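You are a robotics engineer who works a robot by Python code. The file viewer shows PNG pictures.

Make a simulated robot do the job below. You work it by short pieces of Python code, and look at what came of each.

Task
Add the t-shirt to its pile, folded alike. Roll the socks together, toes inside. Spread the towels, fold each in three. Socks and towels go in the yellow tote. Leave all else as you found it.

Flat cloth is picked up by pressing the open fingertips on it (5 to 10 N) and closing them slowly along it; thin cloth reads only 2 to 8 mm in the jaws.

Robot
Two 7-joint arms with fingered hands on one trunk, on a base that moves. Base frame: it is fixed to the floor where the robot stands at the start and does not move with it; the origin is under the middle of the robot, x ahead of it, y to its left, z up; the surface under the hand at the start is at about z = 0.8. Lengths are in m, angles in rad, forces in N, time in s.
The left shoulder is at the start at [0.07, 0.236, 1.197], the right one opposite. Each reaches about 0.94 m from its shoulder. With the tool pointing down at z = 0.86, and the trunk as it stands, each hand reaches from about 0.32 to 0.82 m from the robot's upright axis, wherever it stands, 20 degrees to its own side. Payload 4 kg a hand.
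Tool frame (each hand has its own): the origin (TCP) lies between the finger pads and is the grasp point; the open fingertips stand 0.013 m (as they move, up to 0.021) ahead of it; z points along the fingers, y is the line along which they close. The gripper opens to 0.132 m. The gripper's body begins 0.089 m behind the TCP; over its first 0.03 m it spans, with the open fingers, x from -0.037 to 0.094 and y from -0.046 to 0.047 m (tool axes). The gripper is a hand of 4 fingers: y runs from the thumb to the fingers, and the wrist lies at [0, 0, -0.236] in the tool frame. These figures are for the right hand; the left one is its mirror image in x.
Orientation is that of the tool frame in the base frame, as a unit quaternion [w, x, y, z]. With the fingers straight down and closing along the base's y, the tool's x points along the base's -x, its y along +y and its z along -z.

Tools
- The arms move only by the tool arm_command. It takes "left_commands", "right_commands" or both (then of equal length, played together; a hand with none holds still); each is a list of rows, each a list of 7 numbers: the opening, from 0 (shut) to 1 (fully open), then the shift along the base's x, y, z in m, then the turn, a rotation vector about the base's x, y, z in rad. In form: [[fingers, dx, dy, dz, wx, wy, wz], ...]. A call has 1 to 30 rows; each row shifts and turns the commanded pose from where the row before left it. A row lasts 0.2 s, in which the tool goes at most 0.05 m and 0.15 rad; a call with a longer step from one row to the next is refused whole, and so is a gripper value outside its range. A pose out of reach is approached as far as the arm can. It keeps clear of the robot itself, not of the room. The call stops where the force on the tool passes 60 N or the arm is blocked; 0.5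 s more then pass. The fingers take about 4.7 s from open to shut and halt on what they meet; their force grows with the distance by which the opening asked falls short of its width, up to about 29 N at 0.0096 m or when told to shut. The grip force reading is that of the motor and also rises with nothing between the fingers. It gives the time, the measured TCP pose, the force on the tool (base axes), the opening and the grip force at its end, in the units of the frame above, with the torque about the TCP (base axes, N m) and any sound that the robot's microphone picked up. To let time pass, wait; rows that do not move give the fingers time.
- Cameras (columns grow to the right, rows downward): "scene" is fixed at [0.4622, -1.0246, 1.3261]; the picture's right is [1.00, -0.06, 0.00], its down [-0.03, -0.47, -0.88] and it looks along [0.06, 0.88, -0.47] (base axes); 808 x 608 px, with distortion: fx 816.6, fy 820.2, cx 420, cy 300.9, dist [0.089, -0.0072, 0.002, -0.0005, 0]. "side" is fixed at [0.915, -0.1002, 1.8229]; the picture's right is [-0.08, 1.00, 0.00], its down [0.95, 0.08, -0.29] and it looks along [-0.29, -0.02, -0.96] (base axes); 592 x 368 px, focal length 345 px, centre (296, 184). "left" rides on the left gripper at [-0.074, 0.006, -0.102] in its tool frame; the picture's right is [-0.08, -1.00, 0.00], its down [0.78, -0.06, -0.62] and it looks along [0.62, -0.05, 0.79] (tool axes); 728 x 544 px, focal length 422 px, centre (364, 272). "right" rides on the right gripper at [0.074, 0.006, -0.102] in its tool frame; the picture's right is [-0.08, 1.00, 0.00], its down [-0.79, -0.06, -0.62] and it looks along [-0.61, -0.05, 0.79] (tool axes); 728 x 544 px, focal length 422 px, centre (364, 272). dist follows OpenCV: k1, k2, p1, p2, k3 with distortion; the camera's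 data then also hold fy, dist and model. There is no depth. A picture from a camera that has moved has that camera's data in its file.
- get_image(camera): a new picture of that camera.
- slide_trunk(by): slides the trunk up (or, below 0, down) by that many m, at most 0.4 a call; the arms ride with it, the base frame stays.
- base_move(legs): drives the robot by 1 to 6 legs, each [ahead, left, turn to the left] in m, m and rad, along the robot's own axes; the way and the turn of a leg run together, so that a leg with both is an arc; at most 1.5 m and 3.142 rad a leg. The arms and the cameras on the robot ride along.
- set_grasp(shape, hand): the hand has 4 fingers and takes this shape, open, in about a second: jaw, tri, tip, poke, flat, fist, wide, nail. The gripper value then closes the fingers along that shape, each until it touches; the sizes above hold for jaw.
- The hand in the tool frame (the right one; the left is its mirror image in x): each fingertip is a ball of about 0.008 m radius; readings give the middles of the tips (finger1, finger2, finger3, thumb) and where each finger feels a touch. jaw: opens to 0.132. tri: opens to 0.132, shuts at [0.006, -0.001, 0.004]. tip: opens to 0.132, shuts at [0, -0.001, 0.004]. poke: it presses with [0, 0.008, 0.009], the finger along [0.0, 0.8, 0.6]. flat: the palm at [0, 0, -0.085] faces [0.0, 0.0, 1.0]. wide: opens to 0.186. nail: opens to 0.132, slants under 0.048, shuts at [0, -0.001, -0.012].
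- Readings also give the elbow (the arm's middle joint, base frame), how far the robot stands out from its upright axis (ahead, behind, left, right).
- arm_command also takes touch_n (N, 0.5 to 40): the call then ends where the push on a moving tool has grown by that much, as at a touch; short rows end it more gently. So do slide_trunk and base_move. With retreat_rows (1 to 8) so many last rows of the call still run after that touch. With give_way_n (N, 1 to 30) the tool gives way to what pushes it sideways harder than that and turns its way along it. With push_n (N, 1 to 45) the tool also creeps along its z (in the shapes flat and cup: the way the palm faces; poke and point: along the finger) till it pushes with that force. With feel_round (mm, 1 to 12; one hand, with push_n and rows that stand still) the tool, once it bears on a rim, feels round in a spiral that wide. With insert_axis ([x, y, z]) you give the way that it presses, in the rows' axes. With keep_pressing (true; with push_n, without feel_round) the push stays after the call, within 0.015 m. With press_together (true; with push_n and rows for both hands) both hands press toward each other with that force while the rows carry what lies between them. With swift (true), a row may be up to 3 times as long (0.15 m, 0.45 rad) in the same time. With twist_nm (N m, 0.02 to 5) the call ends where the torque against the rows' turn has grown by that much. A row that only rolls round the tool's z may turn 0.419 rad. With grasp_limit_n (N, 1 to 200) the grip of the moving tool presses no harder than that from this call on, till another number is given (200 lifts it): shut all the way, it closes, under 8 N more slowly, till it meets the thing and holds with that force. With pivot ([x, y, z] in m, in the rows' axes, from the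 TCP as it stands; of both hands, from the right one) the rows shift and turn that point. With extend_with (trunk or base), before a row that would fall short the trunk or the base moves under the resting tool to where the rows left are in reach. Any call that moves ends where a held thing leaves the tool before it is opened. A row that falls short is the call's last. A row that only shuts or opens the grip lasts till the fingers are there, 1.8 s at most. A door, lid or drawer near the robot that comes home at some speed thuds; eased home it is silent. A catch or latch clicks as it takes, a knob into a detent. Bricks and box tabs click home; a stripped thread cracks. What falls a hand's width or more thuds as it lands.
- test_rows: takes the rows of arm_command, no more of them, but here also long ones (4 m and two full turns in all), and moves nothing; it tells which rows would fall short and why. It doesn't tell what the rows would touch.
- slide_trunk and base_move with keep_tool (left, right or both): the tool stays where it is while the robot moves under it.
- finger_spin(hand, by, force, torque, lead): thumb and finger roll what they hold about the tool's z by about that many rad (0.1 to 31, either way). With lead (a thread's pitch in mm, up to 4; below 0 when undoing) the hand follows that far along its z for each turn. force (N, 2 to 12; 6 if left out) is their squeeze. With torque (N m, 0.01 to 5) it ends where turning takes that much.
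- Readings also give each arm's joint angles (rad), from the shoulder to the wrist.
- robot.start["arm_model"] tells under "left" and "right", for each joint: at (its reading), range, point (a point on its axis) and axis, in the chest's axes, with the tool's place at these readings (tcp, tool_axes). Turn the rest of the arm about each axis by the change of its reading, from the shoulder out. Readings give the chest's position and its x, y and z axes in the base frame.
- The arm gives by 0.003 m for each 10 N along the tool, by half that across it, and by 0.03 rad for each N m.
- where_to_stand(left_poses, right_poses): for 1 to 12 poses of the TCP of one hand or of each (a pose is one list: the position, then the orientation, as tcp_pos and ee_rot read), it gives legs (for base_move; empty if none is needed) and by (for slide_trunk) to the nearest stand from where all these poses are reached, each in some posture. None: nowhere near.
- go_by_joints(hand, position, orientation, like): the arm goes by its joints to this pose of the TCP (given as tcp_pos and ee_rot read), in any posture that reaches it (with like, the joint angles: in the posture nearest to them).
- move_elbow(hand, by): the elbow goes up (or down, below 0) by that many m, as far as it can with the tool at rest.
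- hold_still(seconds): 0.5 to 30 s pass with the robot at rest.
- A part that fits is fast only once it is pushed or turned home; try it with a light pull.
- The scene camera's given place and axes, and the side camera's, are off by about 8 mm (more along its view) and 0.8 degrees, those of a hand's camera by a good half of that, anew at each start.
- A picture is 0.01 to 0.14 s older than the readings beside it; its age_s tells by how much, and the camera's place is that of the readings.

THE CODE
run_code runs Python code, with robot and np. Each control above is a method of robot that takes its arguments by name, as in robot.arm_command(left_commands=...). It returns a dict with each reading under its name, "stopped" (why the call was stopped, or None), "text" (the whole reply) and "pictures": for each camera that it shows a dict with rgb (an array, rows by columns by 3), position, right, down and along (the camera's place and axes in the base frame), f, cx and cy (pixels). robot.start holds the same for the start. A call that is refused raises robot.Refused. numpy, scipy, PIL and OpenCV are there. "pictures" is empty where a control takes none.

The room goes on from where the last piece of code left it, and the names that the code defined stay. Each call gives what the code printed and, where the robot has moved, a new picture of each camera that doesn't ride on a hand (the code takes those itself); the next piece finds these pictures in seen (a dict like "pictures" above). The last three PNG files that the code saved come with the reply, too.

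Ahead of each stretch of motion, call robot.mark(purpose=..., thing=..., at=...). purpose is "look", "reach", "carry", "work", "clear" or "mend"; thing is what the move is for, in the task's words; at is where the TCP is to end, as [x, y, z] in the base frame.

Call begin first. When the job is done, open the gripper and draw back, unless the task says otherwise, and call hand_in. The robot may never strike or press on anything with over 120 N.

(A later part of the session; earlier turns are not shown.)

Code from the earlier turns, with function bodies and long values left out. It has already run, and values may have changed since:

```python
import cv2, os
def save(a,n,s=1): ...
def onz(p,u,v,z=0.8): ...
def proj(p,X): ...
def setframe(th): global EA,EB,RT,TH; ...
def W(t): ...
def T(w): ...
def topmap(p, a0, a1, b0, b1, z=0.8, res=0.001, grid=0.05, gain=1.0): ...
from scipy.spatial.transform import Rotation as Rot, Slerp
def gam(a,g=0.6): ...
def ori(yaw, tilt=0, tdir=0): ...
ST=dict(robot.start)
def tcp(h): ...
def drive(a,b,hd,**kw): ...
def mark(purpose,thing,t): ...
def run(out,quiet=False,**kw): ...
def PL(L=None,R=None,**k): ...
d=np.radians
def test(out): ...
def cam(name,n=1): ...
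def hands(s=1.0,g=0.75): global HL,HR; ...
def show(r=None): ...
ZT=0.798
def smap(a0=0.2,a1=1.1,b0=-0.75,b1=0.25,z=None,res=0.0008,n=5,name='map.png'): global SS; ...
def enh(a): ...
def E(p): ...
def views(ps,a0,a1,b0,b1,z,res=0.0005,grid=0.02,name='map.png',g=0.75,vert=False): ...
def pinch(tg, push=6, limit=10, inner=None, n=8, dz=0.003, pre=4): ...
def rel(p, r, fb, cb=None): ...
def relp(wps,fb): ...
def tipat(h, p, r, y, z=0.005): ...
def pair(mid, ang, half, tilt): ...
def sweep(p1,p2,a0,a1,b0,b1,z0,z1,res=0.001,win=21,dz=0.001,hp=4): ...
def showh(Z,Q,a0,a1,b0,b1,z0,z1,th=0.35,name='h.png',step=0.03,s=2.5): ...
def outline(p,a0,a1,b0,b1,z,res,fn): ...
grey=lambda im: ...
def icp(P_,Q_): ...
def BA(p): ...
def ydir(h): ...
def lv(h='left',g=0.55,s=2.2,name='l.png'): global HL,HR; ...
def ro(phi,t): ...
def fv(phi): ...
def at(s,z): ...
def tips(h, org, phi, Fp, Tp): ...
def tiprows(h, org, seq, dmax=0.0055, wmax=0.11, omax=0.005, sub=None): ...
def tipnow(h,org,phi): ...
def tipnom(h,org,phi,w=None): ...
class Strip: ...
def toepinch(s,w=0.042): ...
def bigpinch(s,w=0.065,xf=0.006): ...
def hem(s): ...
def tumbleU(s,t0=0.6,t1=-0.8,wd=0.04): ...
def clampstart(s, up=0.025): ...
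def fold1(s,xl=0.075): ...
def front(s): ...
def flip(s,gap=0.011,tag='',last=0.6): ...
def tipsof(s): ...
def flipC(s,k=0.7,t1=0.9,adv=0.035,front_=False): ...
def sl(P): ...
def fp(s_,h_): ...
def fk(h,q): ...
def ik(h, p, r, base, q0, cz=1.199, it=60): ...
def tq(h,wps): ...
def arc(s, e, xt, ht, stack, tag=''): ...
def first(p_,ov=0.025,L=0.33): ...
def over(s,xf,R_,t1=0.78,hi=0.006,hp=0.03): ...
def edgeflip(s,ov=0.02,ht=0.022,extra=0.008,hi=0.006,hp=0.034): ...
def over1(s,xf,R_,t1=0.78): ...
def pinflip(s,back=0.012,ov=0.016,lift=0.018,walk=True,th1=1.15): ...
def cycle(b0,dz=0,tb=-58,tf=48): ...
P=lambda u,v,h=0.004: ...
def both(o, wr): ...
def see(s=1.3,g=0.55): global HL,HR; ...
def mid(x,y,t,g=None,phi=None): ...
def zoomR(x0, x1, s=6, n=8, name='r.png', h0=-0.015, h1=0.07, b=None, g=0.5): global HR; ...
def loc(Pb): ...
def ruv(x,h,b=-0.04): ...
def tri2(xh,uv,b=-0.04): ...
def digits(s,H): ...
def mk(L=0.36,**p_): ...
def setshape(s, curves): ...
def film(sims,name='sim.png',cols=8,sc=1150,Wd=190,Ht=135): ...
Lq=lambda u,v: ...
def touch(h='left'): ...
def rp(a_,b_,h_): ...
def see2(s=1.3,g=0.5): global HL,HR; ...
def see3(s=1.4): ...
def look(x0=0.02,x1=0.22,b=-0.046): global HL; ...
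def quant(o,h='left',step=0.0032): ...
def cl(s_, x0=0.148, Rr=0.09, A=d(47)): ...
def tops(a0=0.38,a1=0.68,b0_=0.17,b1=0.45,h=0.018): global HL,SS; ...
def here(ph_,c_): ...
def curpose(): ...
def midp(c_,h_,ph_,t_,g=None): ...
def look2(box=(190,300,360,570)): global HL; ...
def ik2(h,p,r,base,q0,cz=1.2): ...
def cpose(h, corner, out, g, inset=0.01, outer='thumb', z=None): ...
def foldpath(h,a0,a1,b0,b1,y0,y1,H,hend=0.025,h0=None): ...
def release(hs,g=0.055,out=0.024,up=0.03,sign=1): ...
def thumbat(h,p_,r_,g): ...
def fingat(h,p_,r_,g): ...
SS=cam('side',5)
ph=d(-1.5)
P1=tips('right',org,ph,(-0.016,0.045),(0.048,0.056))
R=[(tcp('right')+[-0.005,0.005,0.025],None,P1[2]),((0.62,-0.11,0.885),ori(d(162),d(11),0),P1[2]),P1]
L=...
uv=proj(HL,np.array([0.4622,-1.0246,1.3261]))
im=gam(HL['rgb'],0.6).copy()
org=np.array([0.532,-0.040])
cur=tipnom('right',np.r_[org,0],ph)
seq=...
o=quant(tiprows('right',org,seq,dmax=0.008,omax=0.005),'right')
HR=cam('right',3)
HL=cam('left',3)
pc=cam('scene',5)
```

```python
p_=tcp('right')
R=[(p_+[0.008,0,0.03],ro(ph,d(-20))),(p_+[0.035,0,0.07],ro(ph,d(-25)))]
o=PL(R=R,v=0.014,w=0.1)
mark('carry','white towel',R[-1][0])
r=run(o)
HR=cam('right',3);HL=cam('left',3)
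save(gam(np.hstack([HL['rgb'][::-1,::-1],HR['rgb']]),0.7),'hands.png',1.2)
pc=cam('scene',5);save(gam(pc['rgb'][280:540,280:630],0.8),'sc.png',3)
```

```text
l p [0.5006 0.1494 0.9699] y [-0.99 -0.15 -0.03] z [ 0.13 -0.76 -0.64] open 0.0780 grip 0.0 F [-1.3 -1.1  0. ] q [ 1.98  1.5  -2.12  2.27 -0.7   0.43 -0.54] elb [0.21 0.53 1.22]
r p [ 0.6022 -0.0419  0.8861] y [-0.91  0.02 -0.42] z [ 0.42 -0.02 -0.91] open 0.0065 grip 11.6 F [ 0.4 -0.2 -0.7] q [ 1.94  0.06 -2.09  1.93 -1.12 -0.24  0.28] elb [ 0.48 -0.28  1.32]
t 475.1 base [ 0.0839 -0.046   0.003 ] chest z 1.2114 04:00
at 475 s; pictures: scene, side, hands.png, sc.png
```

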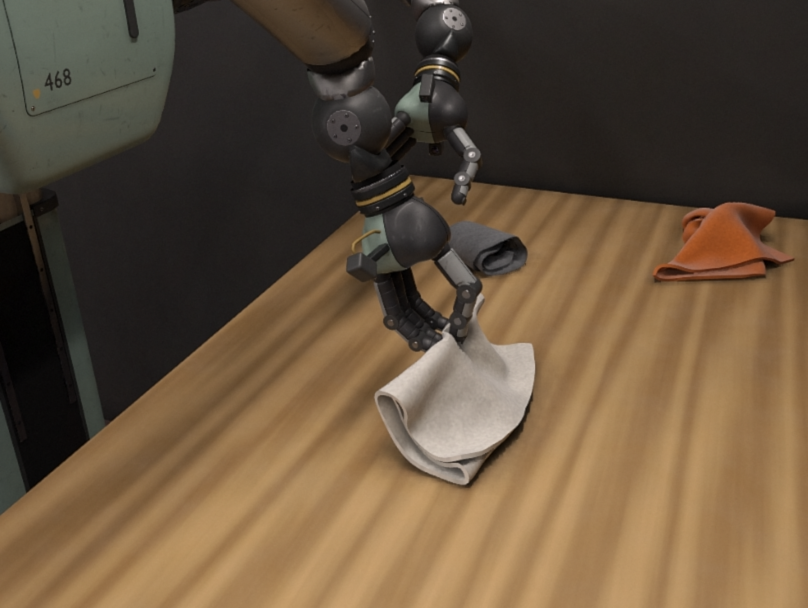

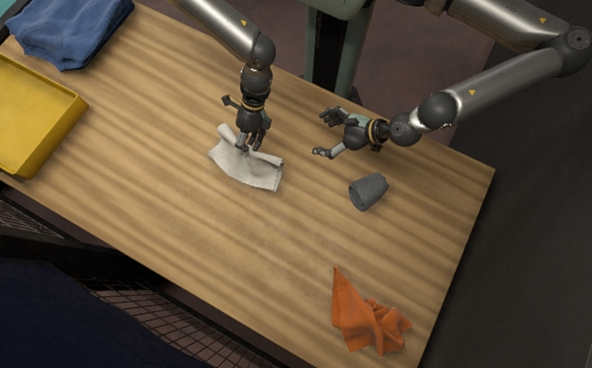

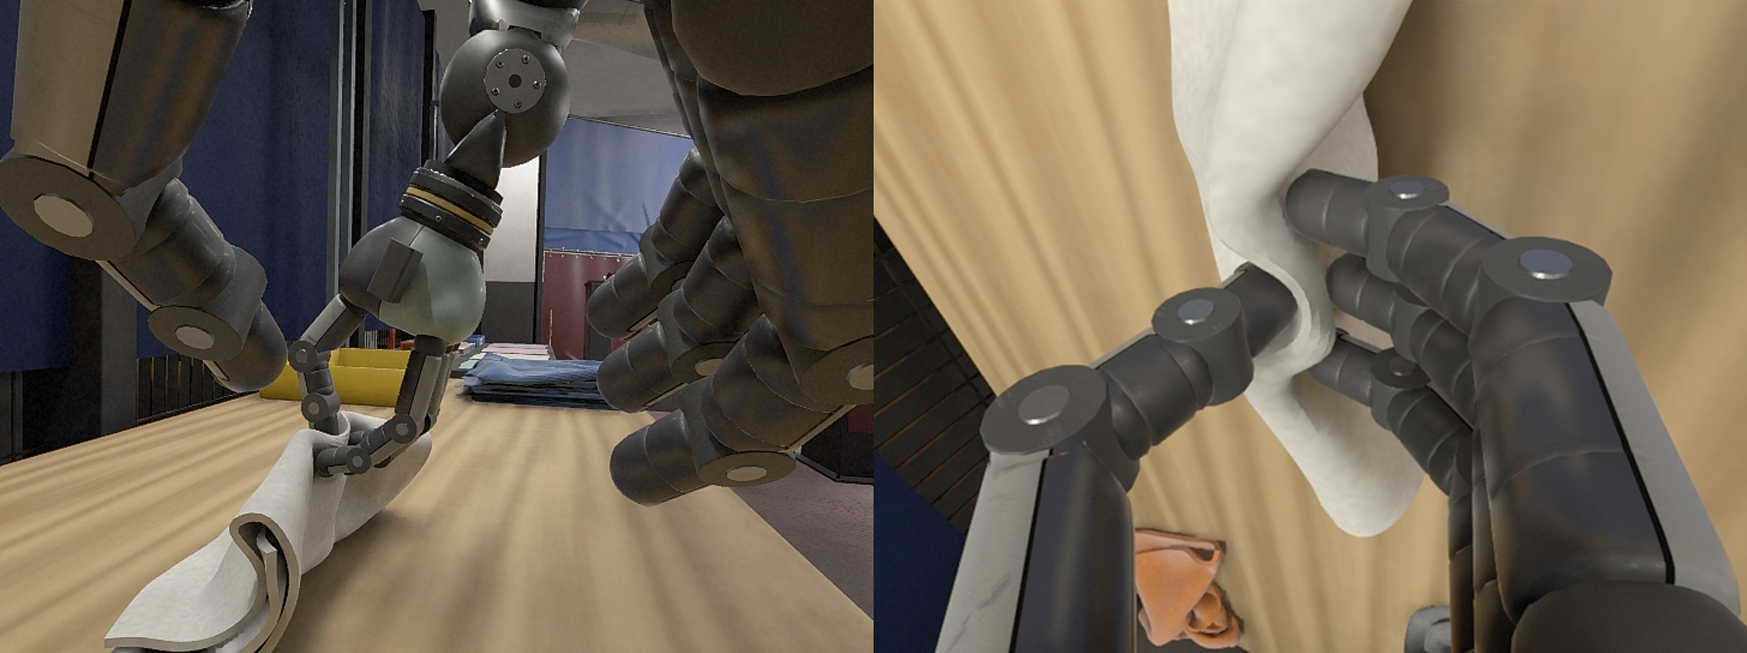

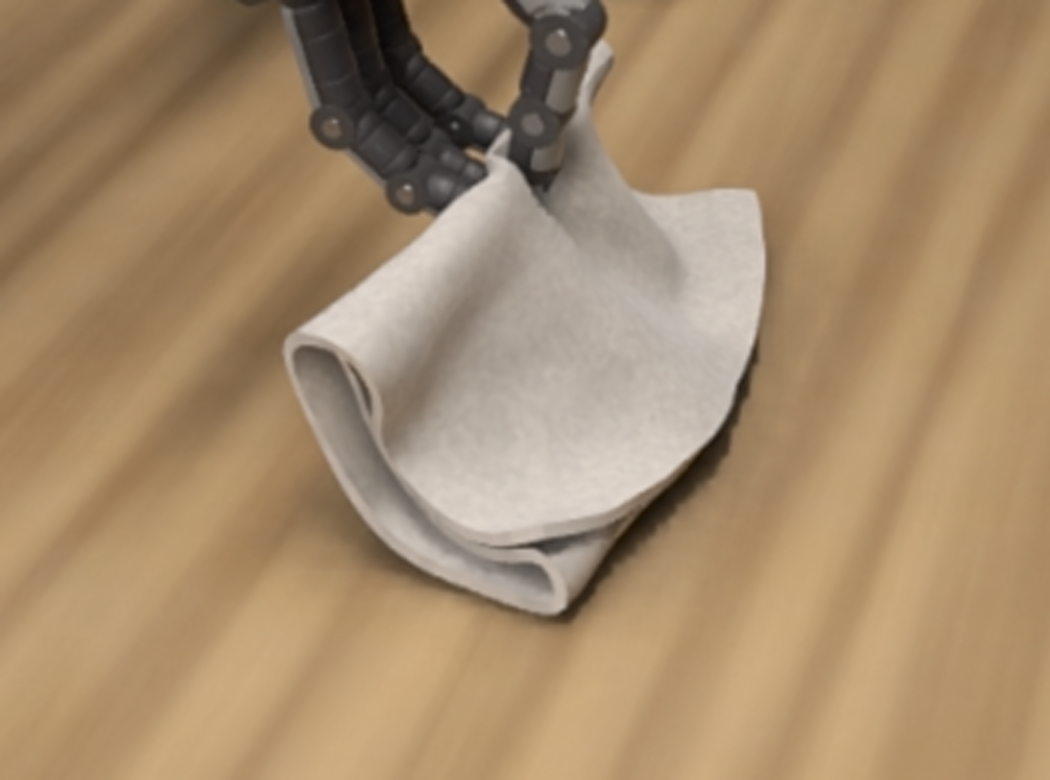

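```python
p_=tcp('right')
R=[(p_+[0.02,0,0.04],ro(ph,d(-25))),(p_+[0.03,-0.005,0.085],ro(ph,d(-25)))]
o=PL(R=R,v=0.016,w=0.1)
mark('carry','white towel',R[-1][0])
r=run(o)
HR=cam('right',3);HL=cam('left',3)
save(gam(np.hstack([HL['rgb'][::-1,::-1],HR['rgb']]),0.7),'hands.png',1.2)
pc=cam('scene',5);save(gam(pc['rgb'][200:500,300:650],0.8),'sc.png',3)
```

```text
l p [0.5005 0.1495 0.9698] y [-0.99 -0.15 -0.03] z [ 0.13 -0.76 -0.64] open 0.0780 grip 0.0 F [-1.3 -1.2 -0.1] q [ 1.98  1.5  -2.12  2.27 -0.71  0.43 -0.54] elb [0.21 0.53 1.22]
r p [ 0.6319 -0.0474  0.9716] y [-0.9   0.02 -0.42] z [ 0.42 -0.01 -0.91] open 0.0065 grip 11.9 F [ 0.5  0.  -0.9] q [ 2.09  0.14 -2.    1.9  -1.16 -0.06  0.18] elb [ 0.46 -0.3   1.37]
t 477.2 base [ 0.0839 -0.046   0.003 ] chest z 1.2111 04:00
at 480 s; pictures: scene, side, hands.png, sc.png
```

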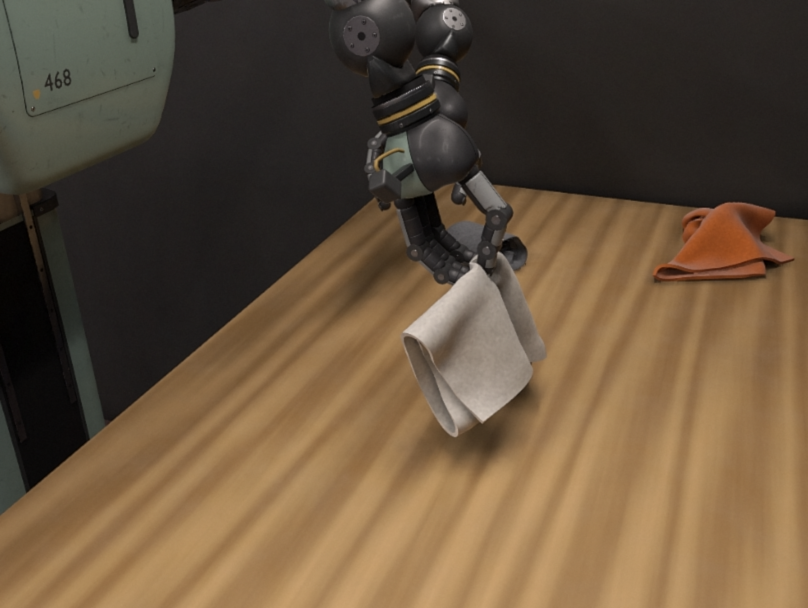

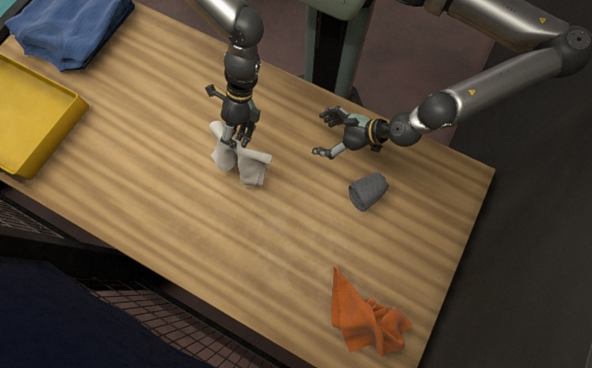

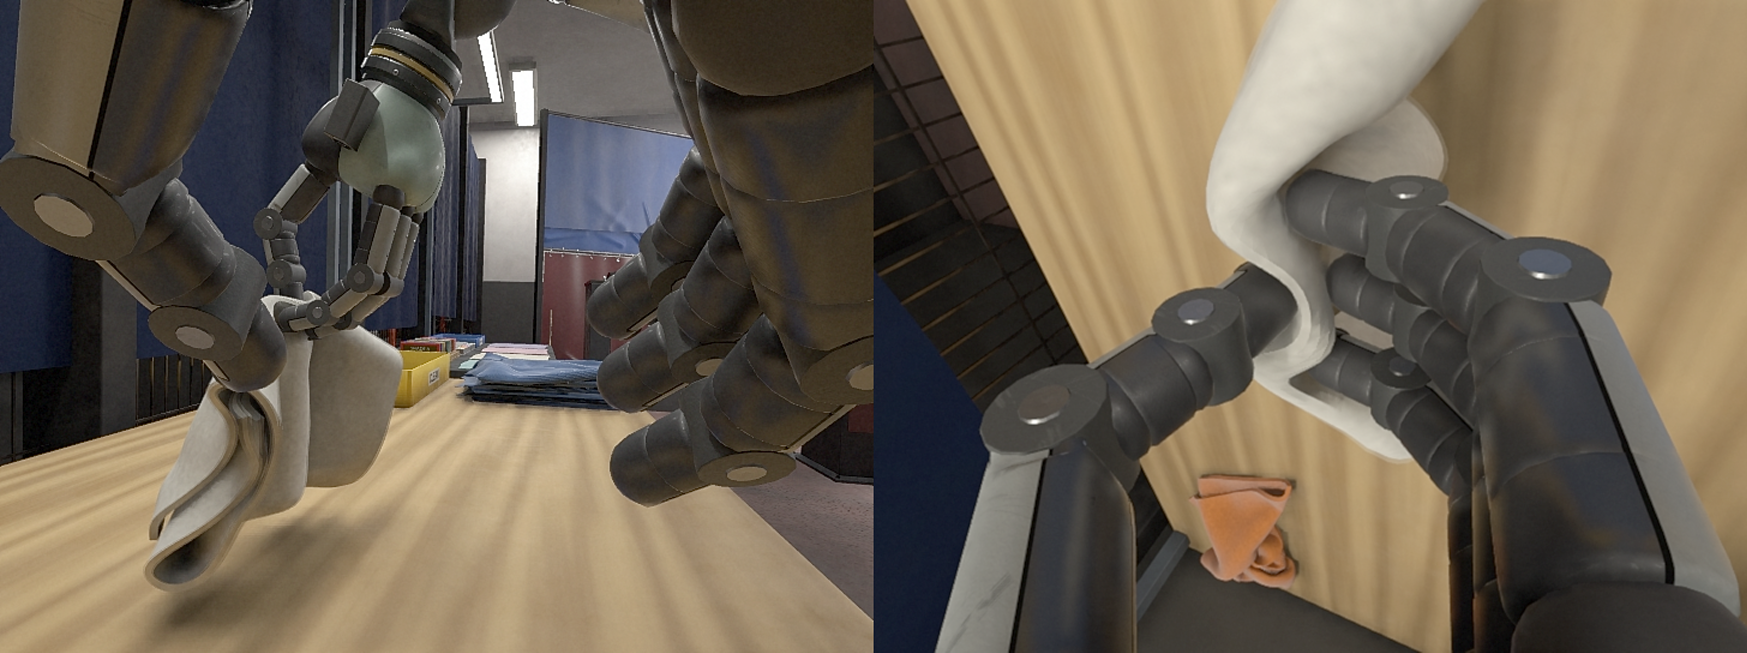

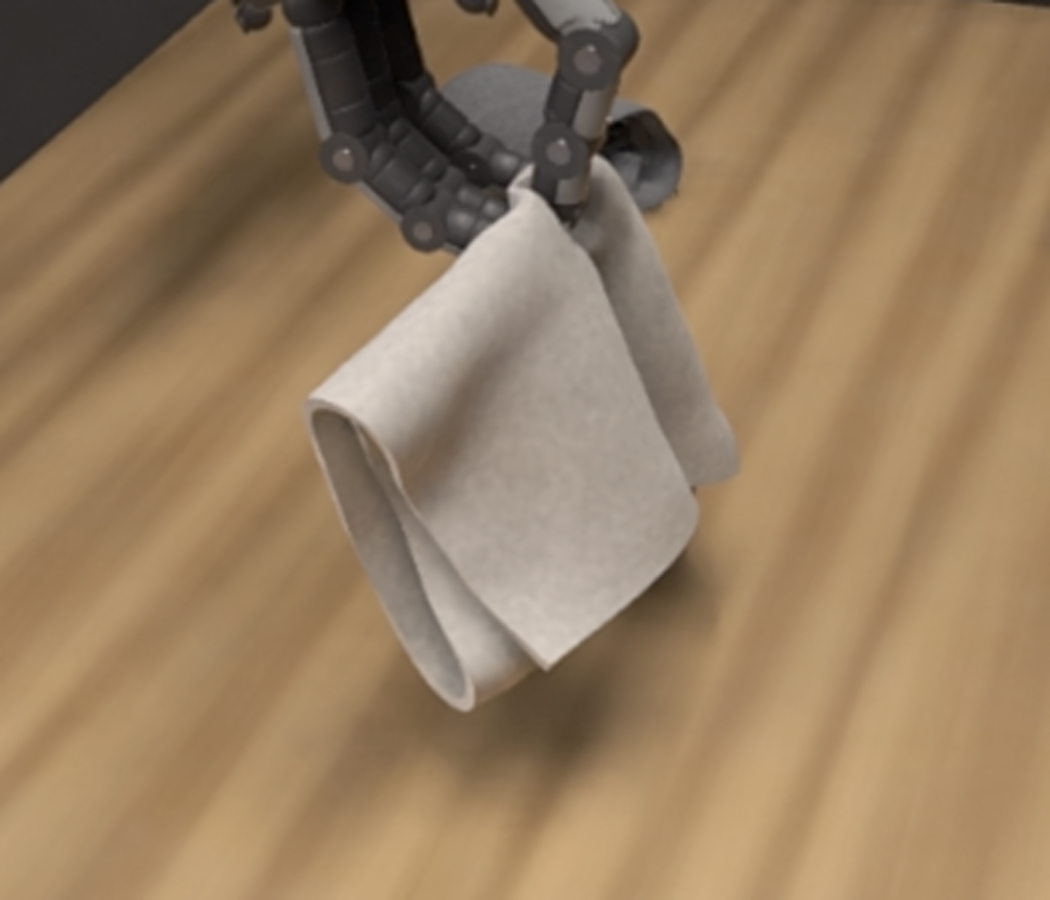

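```python
fb=(0.088,-0.57,0.32)
rT=ro(d(-90),d(-22));pT=np.array([0.845,-0.915,1.05])
pr,rr=rel(pT,rT,fb);print(pr)
R=[(tcp('right')+[0.01,-0.04,0.045],ro(d(-12),d(-25))),(pr,rr)]
L=[((0.505,0.15,0.975),ori(d(190),d(42),d(-80))),((0.53,0.12,0.99),ori(d(195),d(12),d(-80)),0.04)]
o=PL(L=L,R=R,v=0.03,w=0.10)
mark('carry','white towel',pT)
if test(o):
    r=run(o)
    if not r.get('stopped'): drive(*fb)
HR=cam('right',3);HL=cam('left',3)
save(gam(np.hstack([HL['rgb'],HR['rgb']]),0.7),'hands.png',1.2)
```

```text
[ 0.6957 -0.6098  1.05  ]
21 rows: right hand would fall short: row 20, 21 (row 20: joint 3, 5 at its end (1 is at the shoulder); short by 0.037 m and 0.105 rad; another posture of the arm reaches the last pose; with extend_with the robot looks for a place from which the rows are in reach)
at 480 s; pictures: scene, side, hands.png
```

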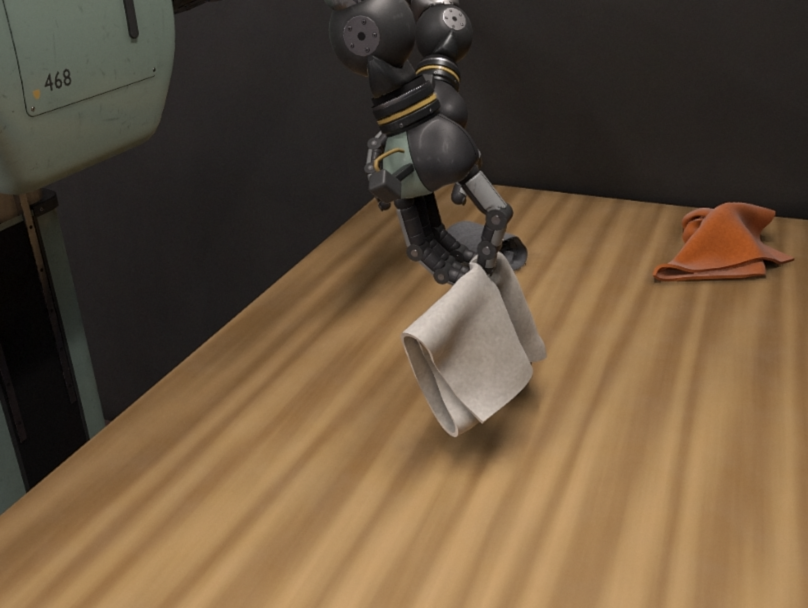

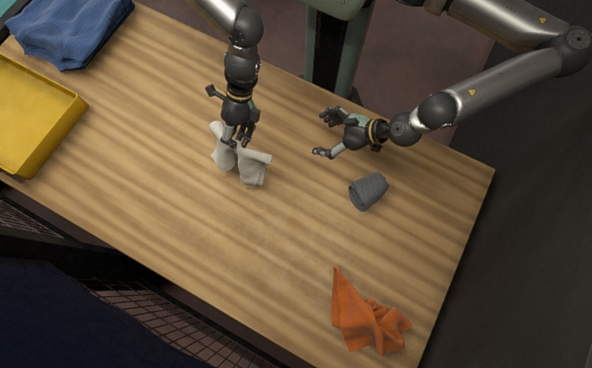

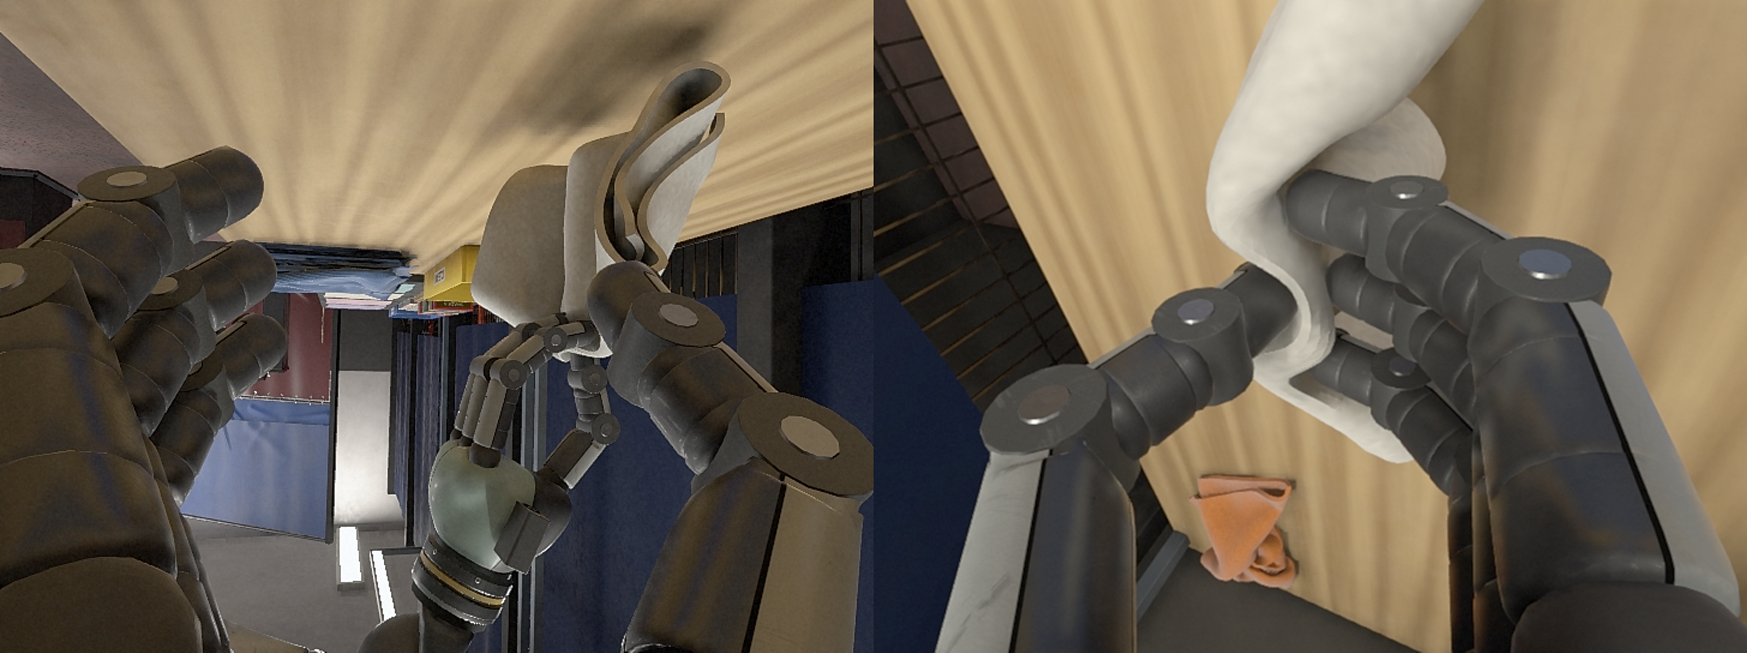

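```python
def rlean(phi,t,s):
    # as ro(), with an added lean s of the tool toward +a (wrist toward the robot)
    return Rot.from_rotvec(W(np.array([0,-1.,0]))*d(s))*ro(d(phi),d(t))
print(RT.T@rlean(-90,-20,10).as_matrix()[:,2])
def seqT(lean=0,bT=-0.93):
    return [((0.845,bT,1.045),rlean(-90,-15,lean)),((0.845,bT-0.01,0.95),rlean(-90,-15,lean/2)),((0.845,bT+0.05,0.87),rlean(-90,-20,0)),((0.845,bT+0.08,0.825),rlean(-90,-20,0)),((0.845,bT+0.05,0.82),rlean(-90,-15,0))]
for fb_ in [(0.088,-0.57,0.32),(0.11,-0.60,0.35),(0.12,-0.58,0.5),(0.12,-0.62,0.2)]:
  for lean in (0,10):
    wp=[(tcp('right')+[0.01,-0.04,0.045],ro(d(-12),d(-25)))]+[rel(p_,r_,fb_) for p_,r_ in seqT(lean)]
    print(fb_,lean,tq('right',wp)[:200])
```

```text
[ 0.1632 -0.342  -0.9254]
(0.088, -0.57, 0.32) 0 right hand would fall short: row 2 (row 2: joint 3, 5 at its end (1 is at the shoulder); short by 0.023 m and 0.07 rad; another posture of the arm reaches the last pose; with extend_with the robot loo
(0.088, -0.57, 0.32) 10 every row is in reach
(0.11, -0.6, 0.35) 0 right hand would fall short: row 2 (row 2: joint 3, 5 at its end (1 is at the shoulder); short by 0.022 m and 0.07 rad; another posture of the arm reaches the last pose; with extend_with the robot loo
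(0.11, -0.6, 0.35) 10 every row is in reach
(0.12, -0.58, 0.5) 0 right hand would fall short: row 2, 3 (row 2: joint 3, 5 at its end (1 is at the shoulder); short by 0.173 m and 0.524 rad; another posture of the arm reaches the last pose; with extend_with the robot
(0.12, -0.58, 0.5) 10 right hand would fall short: row 2, 3 (row 2: joint 3, 5 at its end (1 is at the shoulder); short by 0.158 m and 0.489 rad; another posture of the arm reaches the last pose; with extend_with the robot
(0.12, -0.62, 0.2) 0 every row is in reach
(0.12, -0.62, 0.2) 10 every row is in reach
at 480 s; pictures: scene, side
```

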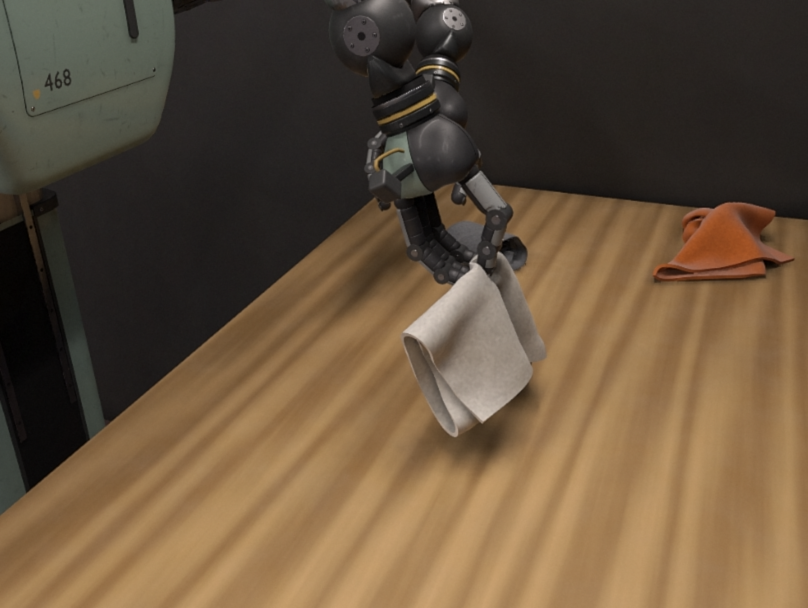

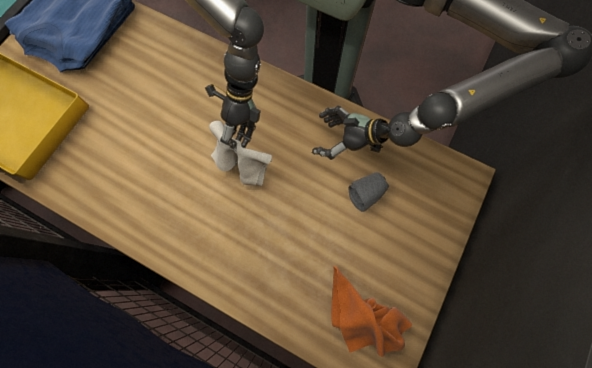

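```python
fb=(0.098,-0.59,0.25)
wp=[(tcp('right')+[0.01,-0.04,0.045],ro(d(-12),d(-25)))]+[rel(p_,r_,fb) for p_,r_ in seqT(5)]
t_=tq('right',wp);print(t_)
pT=np.array([0.84,-0.90,1.045]);rT=rlean(-90,-15,6)
R=[wp[0],rel(pT,rT,fb)]
o=PL(L=L,R=R,v=0.03,w=0.10)
mark('carry','white towel',pT)
if 'every row' in t_ and test(o):
    r=run(o)
    if not r.get('stopped'): drive(*fb)
HR=cam('right',3);HL=cam('left',3)
save(gam(np.hstack([HL['rgb'],HR['rgb']]),0.7),'hands.png',1.2)
```

```text
every row is in reach
20 rows: every row is in reach
l p [0.5305 0.1197 0.9907] y [-0.97 -0.26  0.02] z [ 0.03 -0.21 -0.98] open 0.0398 grip 0.0 F [ 0.  -0.3  0. ] q [ 2.15  0.85 -2.    2.2  -1.14  0.33  0.06] elb [0.37 0.43 1.34]
r p [ 0.7279 -0.528   1.0446] y [ 0.26  0.93 -0.26] z [ 0.03 -0.28 -0.96] open 0.0042 grip 12.2 F [ 1.  -0.3 -1.2] q [ 2.14  0.56 -2.44  1.03 -1.43  0.4   0.56] elb [ 0.42 -0.45  1.36]
t 484.7 base [ 0.0839 -0.0461  0.003 ] chest z 1.2122 04:02
l p [ 0.4891 -0.3198  0.99  ] y [-0.87 -0.49  0.02] z [ 0.08 -0.19 -0.98] open 0.0398 grip 0.1 F [ 0.  -0.5  0. ] q [ 2.15  0.85 -2.    2.2  -1.14  0.33  0.06] elb [ 0.26 -0.06  1.34]
r p [ 0.8396 -0.899   1.0454] y [ 0.02  0.97 -0.26] z [ 0.1  -0.26 -0.96] open 0.0042 grip 12.1 F [ 0.6  0.1 -1.5] q [ 2.14  0.56 -2.44  1.03 -1.43  0.4   0.56] elb [ 0.53 -0.9   1.36]
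t 488.2 base [ 0.0971 -0.5898  0.248 ] chest z 1.2123 04:02
at 490 s; pictures: scene, side, hands.png
```

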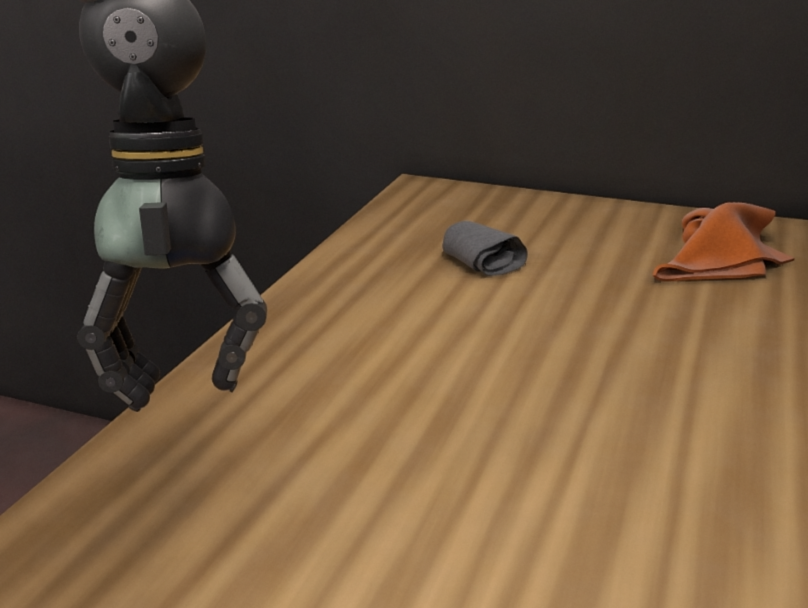

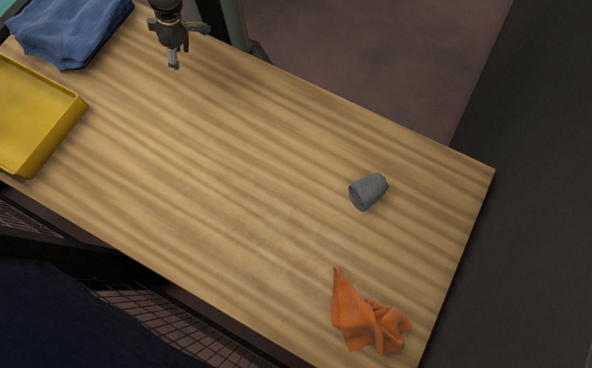

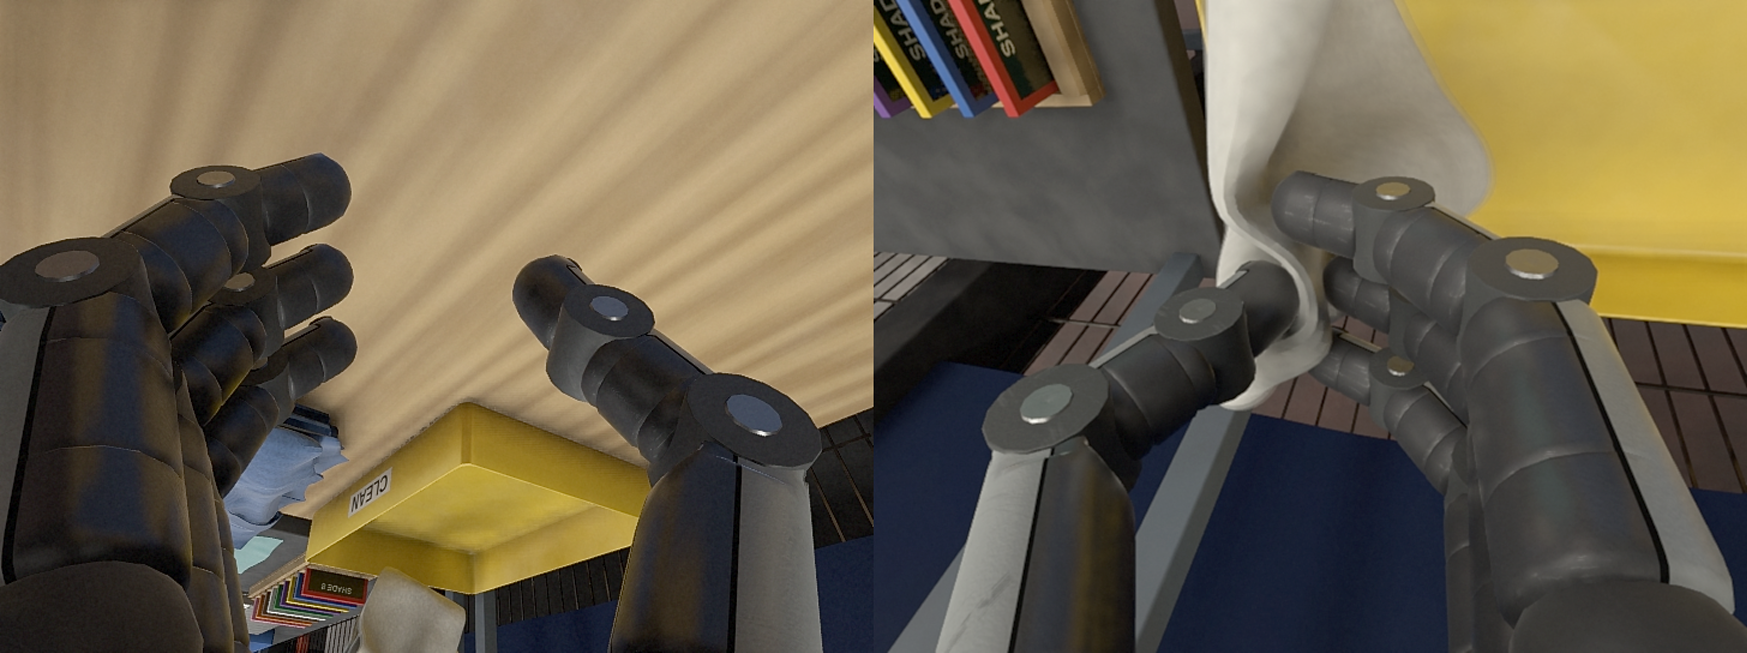

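```python
L=[((0.66,-0.56,1.03),ori(d(203),d(45),d(-67)),0.132)]
o=PL(L=L,v=0.03,w=0.1)
mark('look','yellow tote',L[0][0])
if test(o): run(o)
HR=cam('right',3);HL=cam('left',3)
save(gam(HL['rgb'][::-1,::-1],0.7),'l.png',2)
print(ST['right_fingertips'])
```

```text
11 rows: every row is in reach
l p [ 0.6602 -0.5618  1.0297] y [-0.92 -0.39  0.  ] z [ 0.28 -0.65 -0.7 ] open 0.1321 grip 0.2 F [-0.6 -1.4  0. ] q [ 1.82  0.47 -1.78  1.78 -0.62  0.22  0.05] elb [ 0.38 -0.14  1.28]
r p [ 0.8395 -0.9011  1.0447] y [ 0.03  0.97 -0.26] z [ 0.1  -0.26 -0.96] open 0.0042 grip 11.7 F [ 0.8  0.  -1. ] q [ 2.15  0.56 -2.44  1.03 -1.43  0.4   0.56] elb [ 0.52 -0.9   1.36]
t 492.9 base [ 0.0971 -0.5899  0.248 ] chest z 1.2123 04:03
[[0.0225, 0.0032, 0.0037], [-0.0003, 0.0135, 0.0074], [-0.0235, 0.0058, 0.0039], [-0.0002, -0.01, 0.002]]
at 495 s; pictures: scene, side, l.png
```

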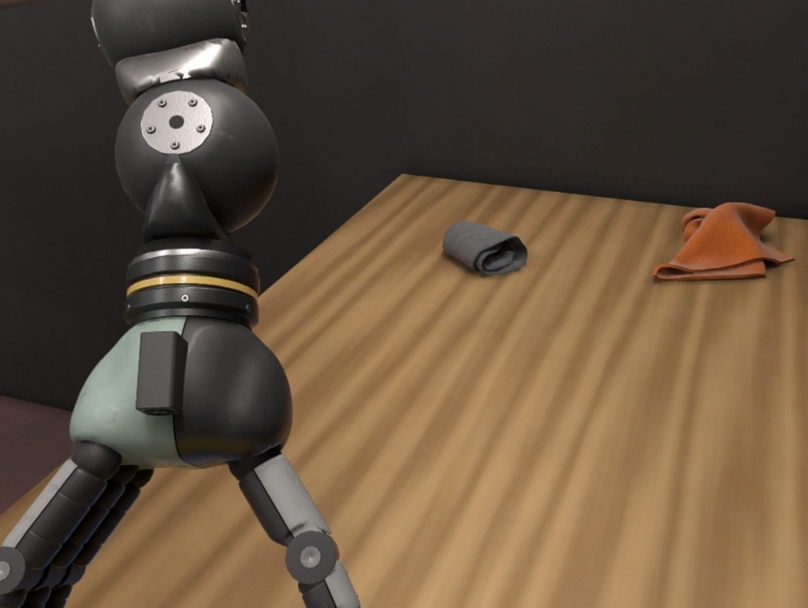

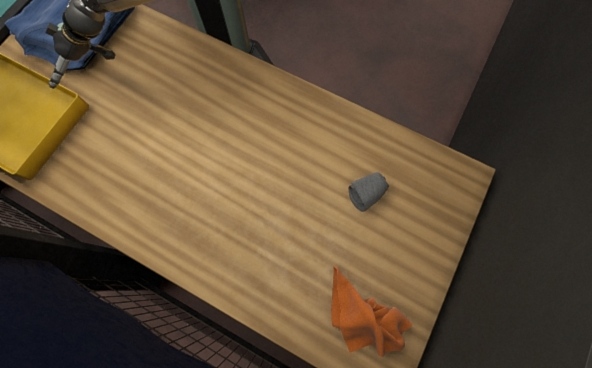

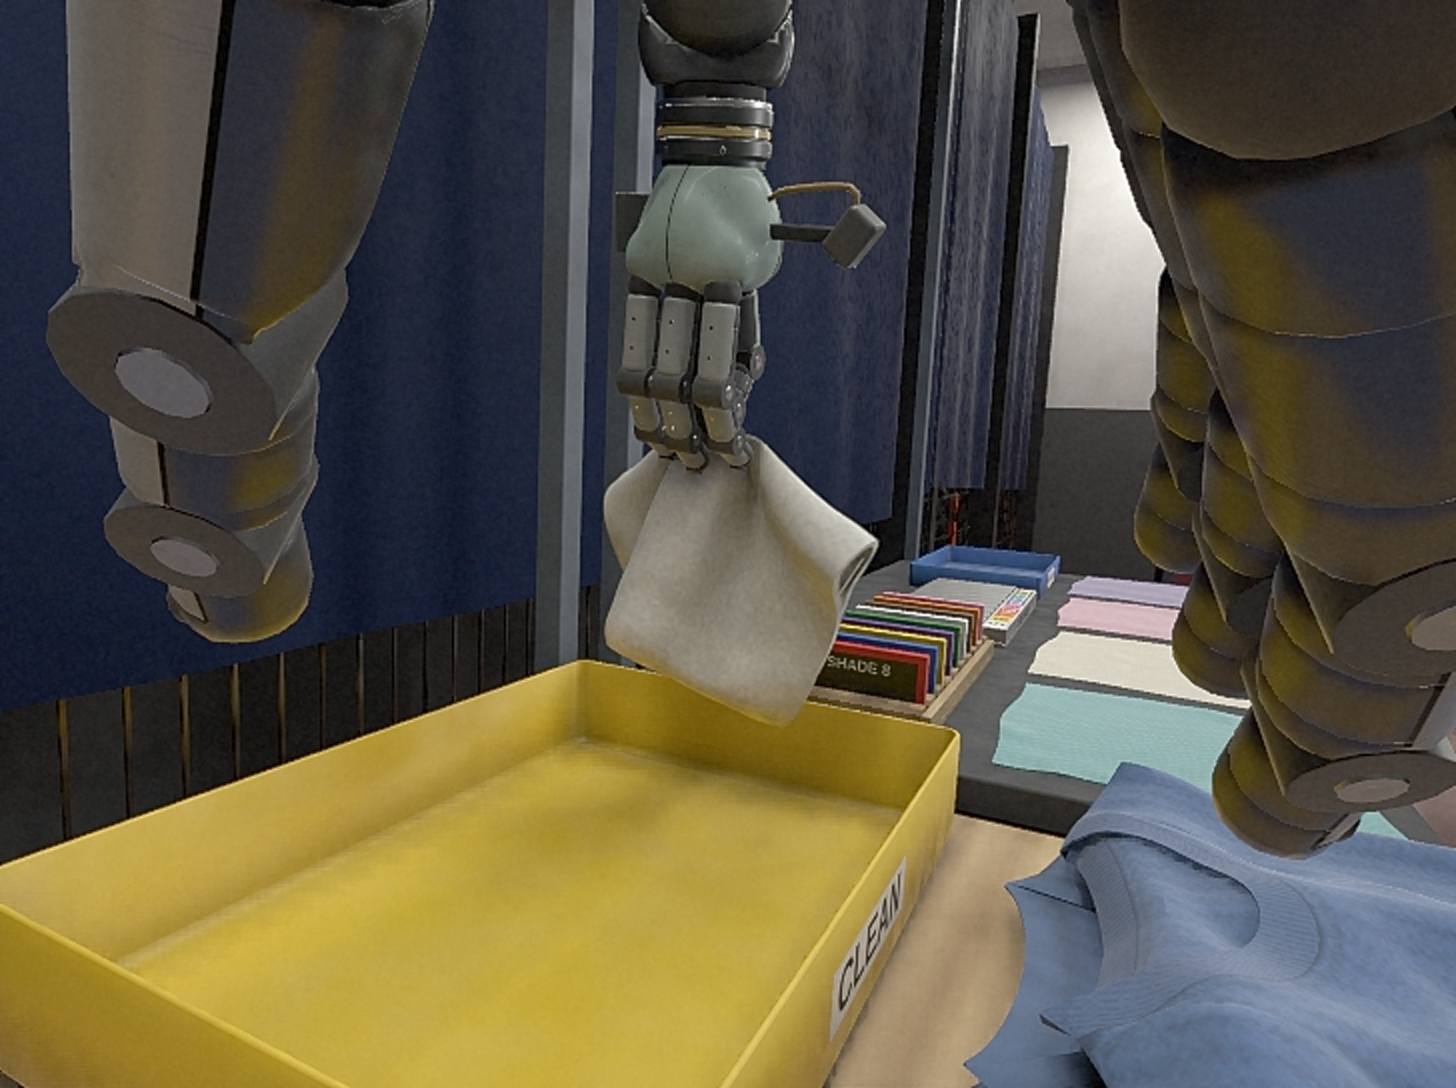

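```python
def flip2(u,v,s=2): return 727.5-u/s,543.5-v/s
for u_,v_ in ((582,661),(957,733),(0,905)):
    print(T(onz(HL,*flip2(u_,v_),z=0.868)))
for u_,v_ in ((582,741),(905,808)):
    print('floor',T(onz(HL,*flip2(u_,v_),z=0.801)))
R=[((0.845,-0.915,1.0),rlean(-90,-17,3)),((0.845,-0.915,0.945),rlean(-90,-20,0)),((0.845,-0.895,0.915),rlean(-90,-22,0))]
o=PL(R=R,v=0.016,w=0.1)
mark('carry','white towel',(0.845,-0.88,0.825))
if test(o): run(o)
HR=cam('right',3);HL=cam('left',3)
save(gam(HL['rgb'][::-1,::-1][150:544,50:600],0.7),'l.png',2.4);save(gam(HR['rgb'],0.8),'r.png',1.3)
```

```text
[ 0.9953 -1.0028  0.868 ]
[ 0.6975 -1.0027  0.868 ]
[ 0.9653 -0.601   0.868 ]
floor [ 0.9937 -1.0042  0.801 ]
floor [ 0.7315 -1.0216  0.801 ]
10 rows: every row is in reach
l p [ 0.6602 -0.5621  1.0299] y [-0.92 -0.39  0.  ] z [ 0.28 -0.65 -0.7 ] open 0.1321 grip 0.1 F [-0.6 -1.3 -0.2] q [ 1.82  0.47 -1.78  1.78 -0.62  0.22  0.06] elb [ 0.38 -0.14  1.28]
r p [ 0.845  -0.8948  0.9157] y [-0.    0.93 -0.37] z [ 0.   -0.37 -0.93] open 0.0044 grip 12.5 F [ 0.6 -0.1 -0.9] q [ 1.83  0.41 -2.47  0.82 -1.37  0.39  0.57] elb [ 0.56 -0.84  1.27]
t 498.0 base [ 0.0971 -0.5899  0.248 ] chest z 1.2123 04:03
at 498 s; pictures: scene, side, l.png, r.png
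```

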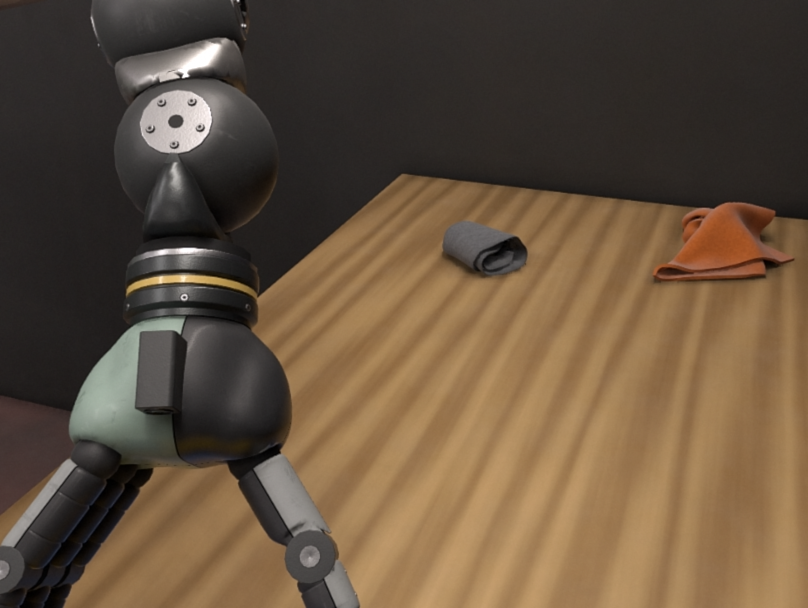

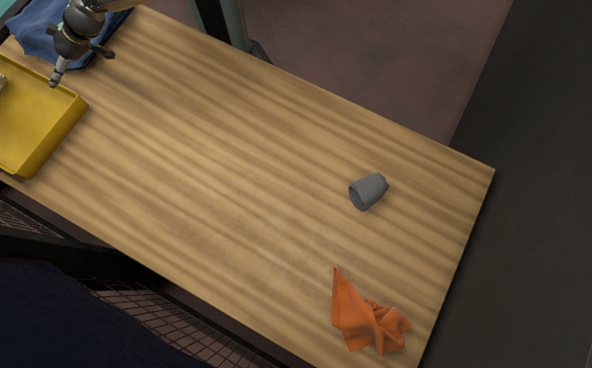

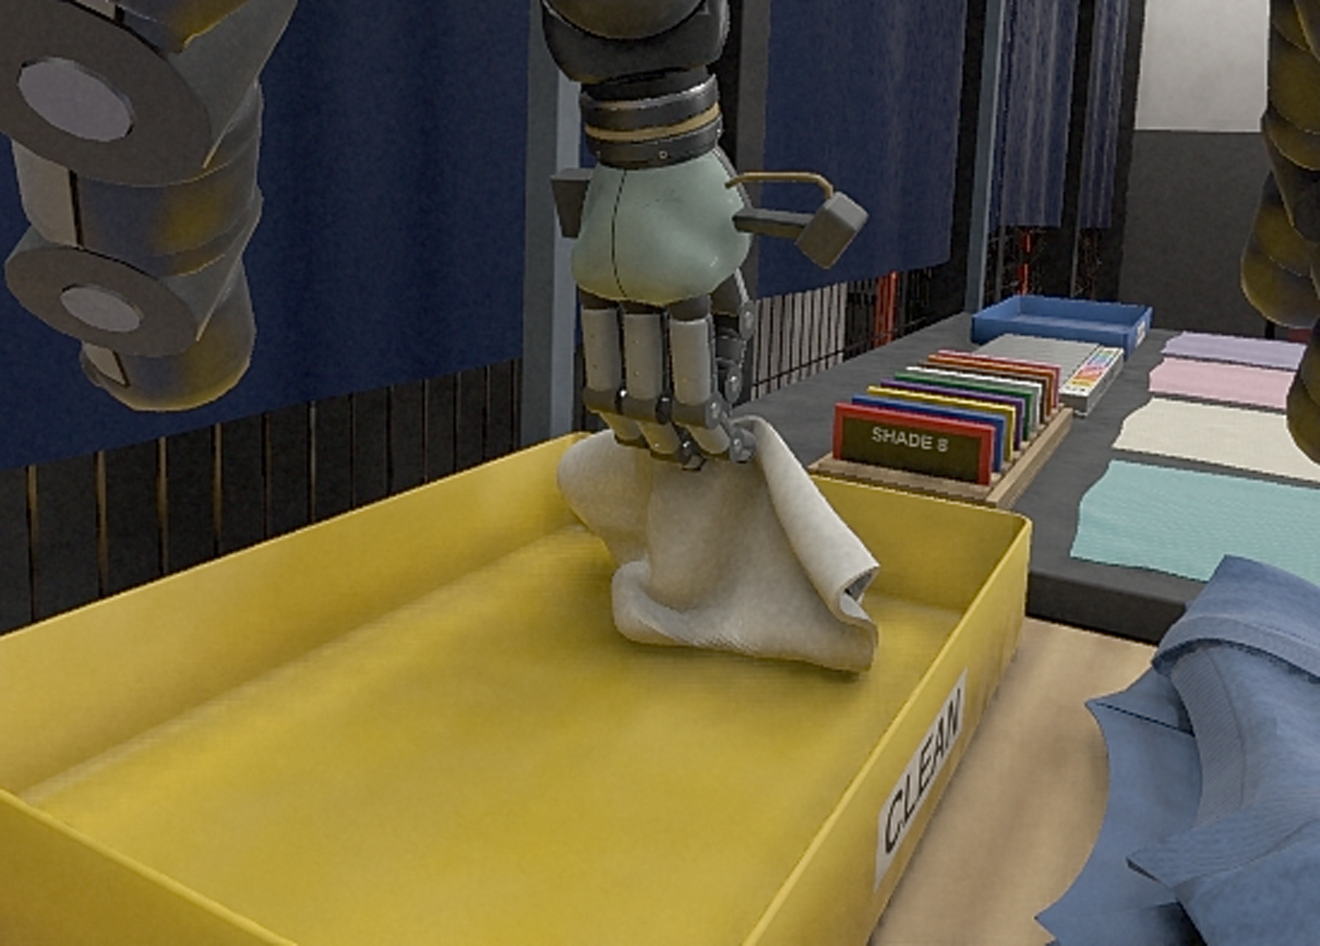

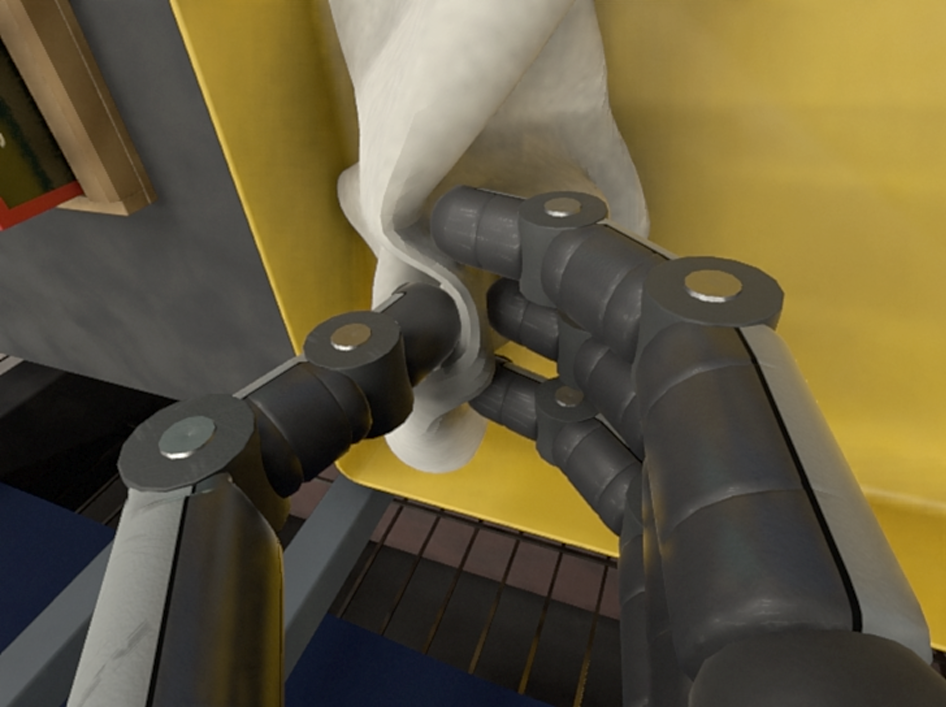

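```python
R=[((0.845,-0.87,0.925),rlean(-90,-24,0)),((0.845,-0.82,0.92),rlean(-90,-26,0)),((0.845,-0.78,0.895),rlean(-90,-26,0))]
o=PL(R=R,v=0.014,w=0.1)
mark('carry','white towel',(0.845,-0.88,0.825))
if test(o): run(o)
HR=cam('right',3);HL=cam('left',3)
save(gam(HL['rgb'][::-1,::-1][150:544,50:600],0.7),'l.png',2.4);save(gam(HR['rgb'],0.8),'r.png',1.3)
SS=cam('side',4);save(gam(topmap(SS,0.66,1.03,-1.02,-0.56,z=0.81,res=0.0006,grid=0.05),0.9),'map.png')
```

```text
10 rows: right hand would fall short: row 10 (row 10: joint 3, 5 at its end (1 is at the shoulder); short by 0.008 m and 0.0 rad; another posture of the arm reaches the last pose; with extend_with the robot looks for a place from which the rows are in reach)
at 498 s; pictures: scene, side, l.png, r.png, map.png
```

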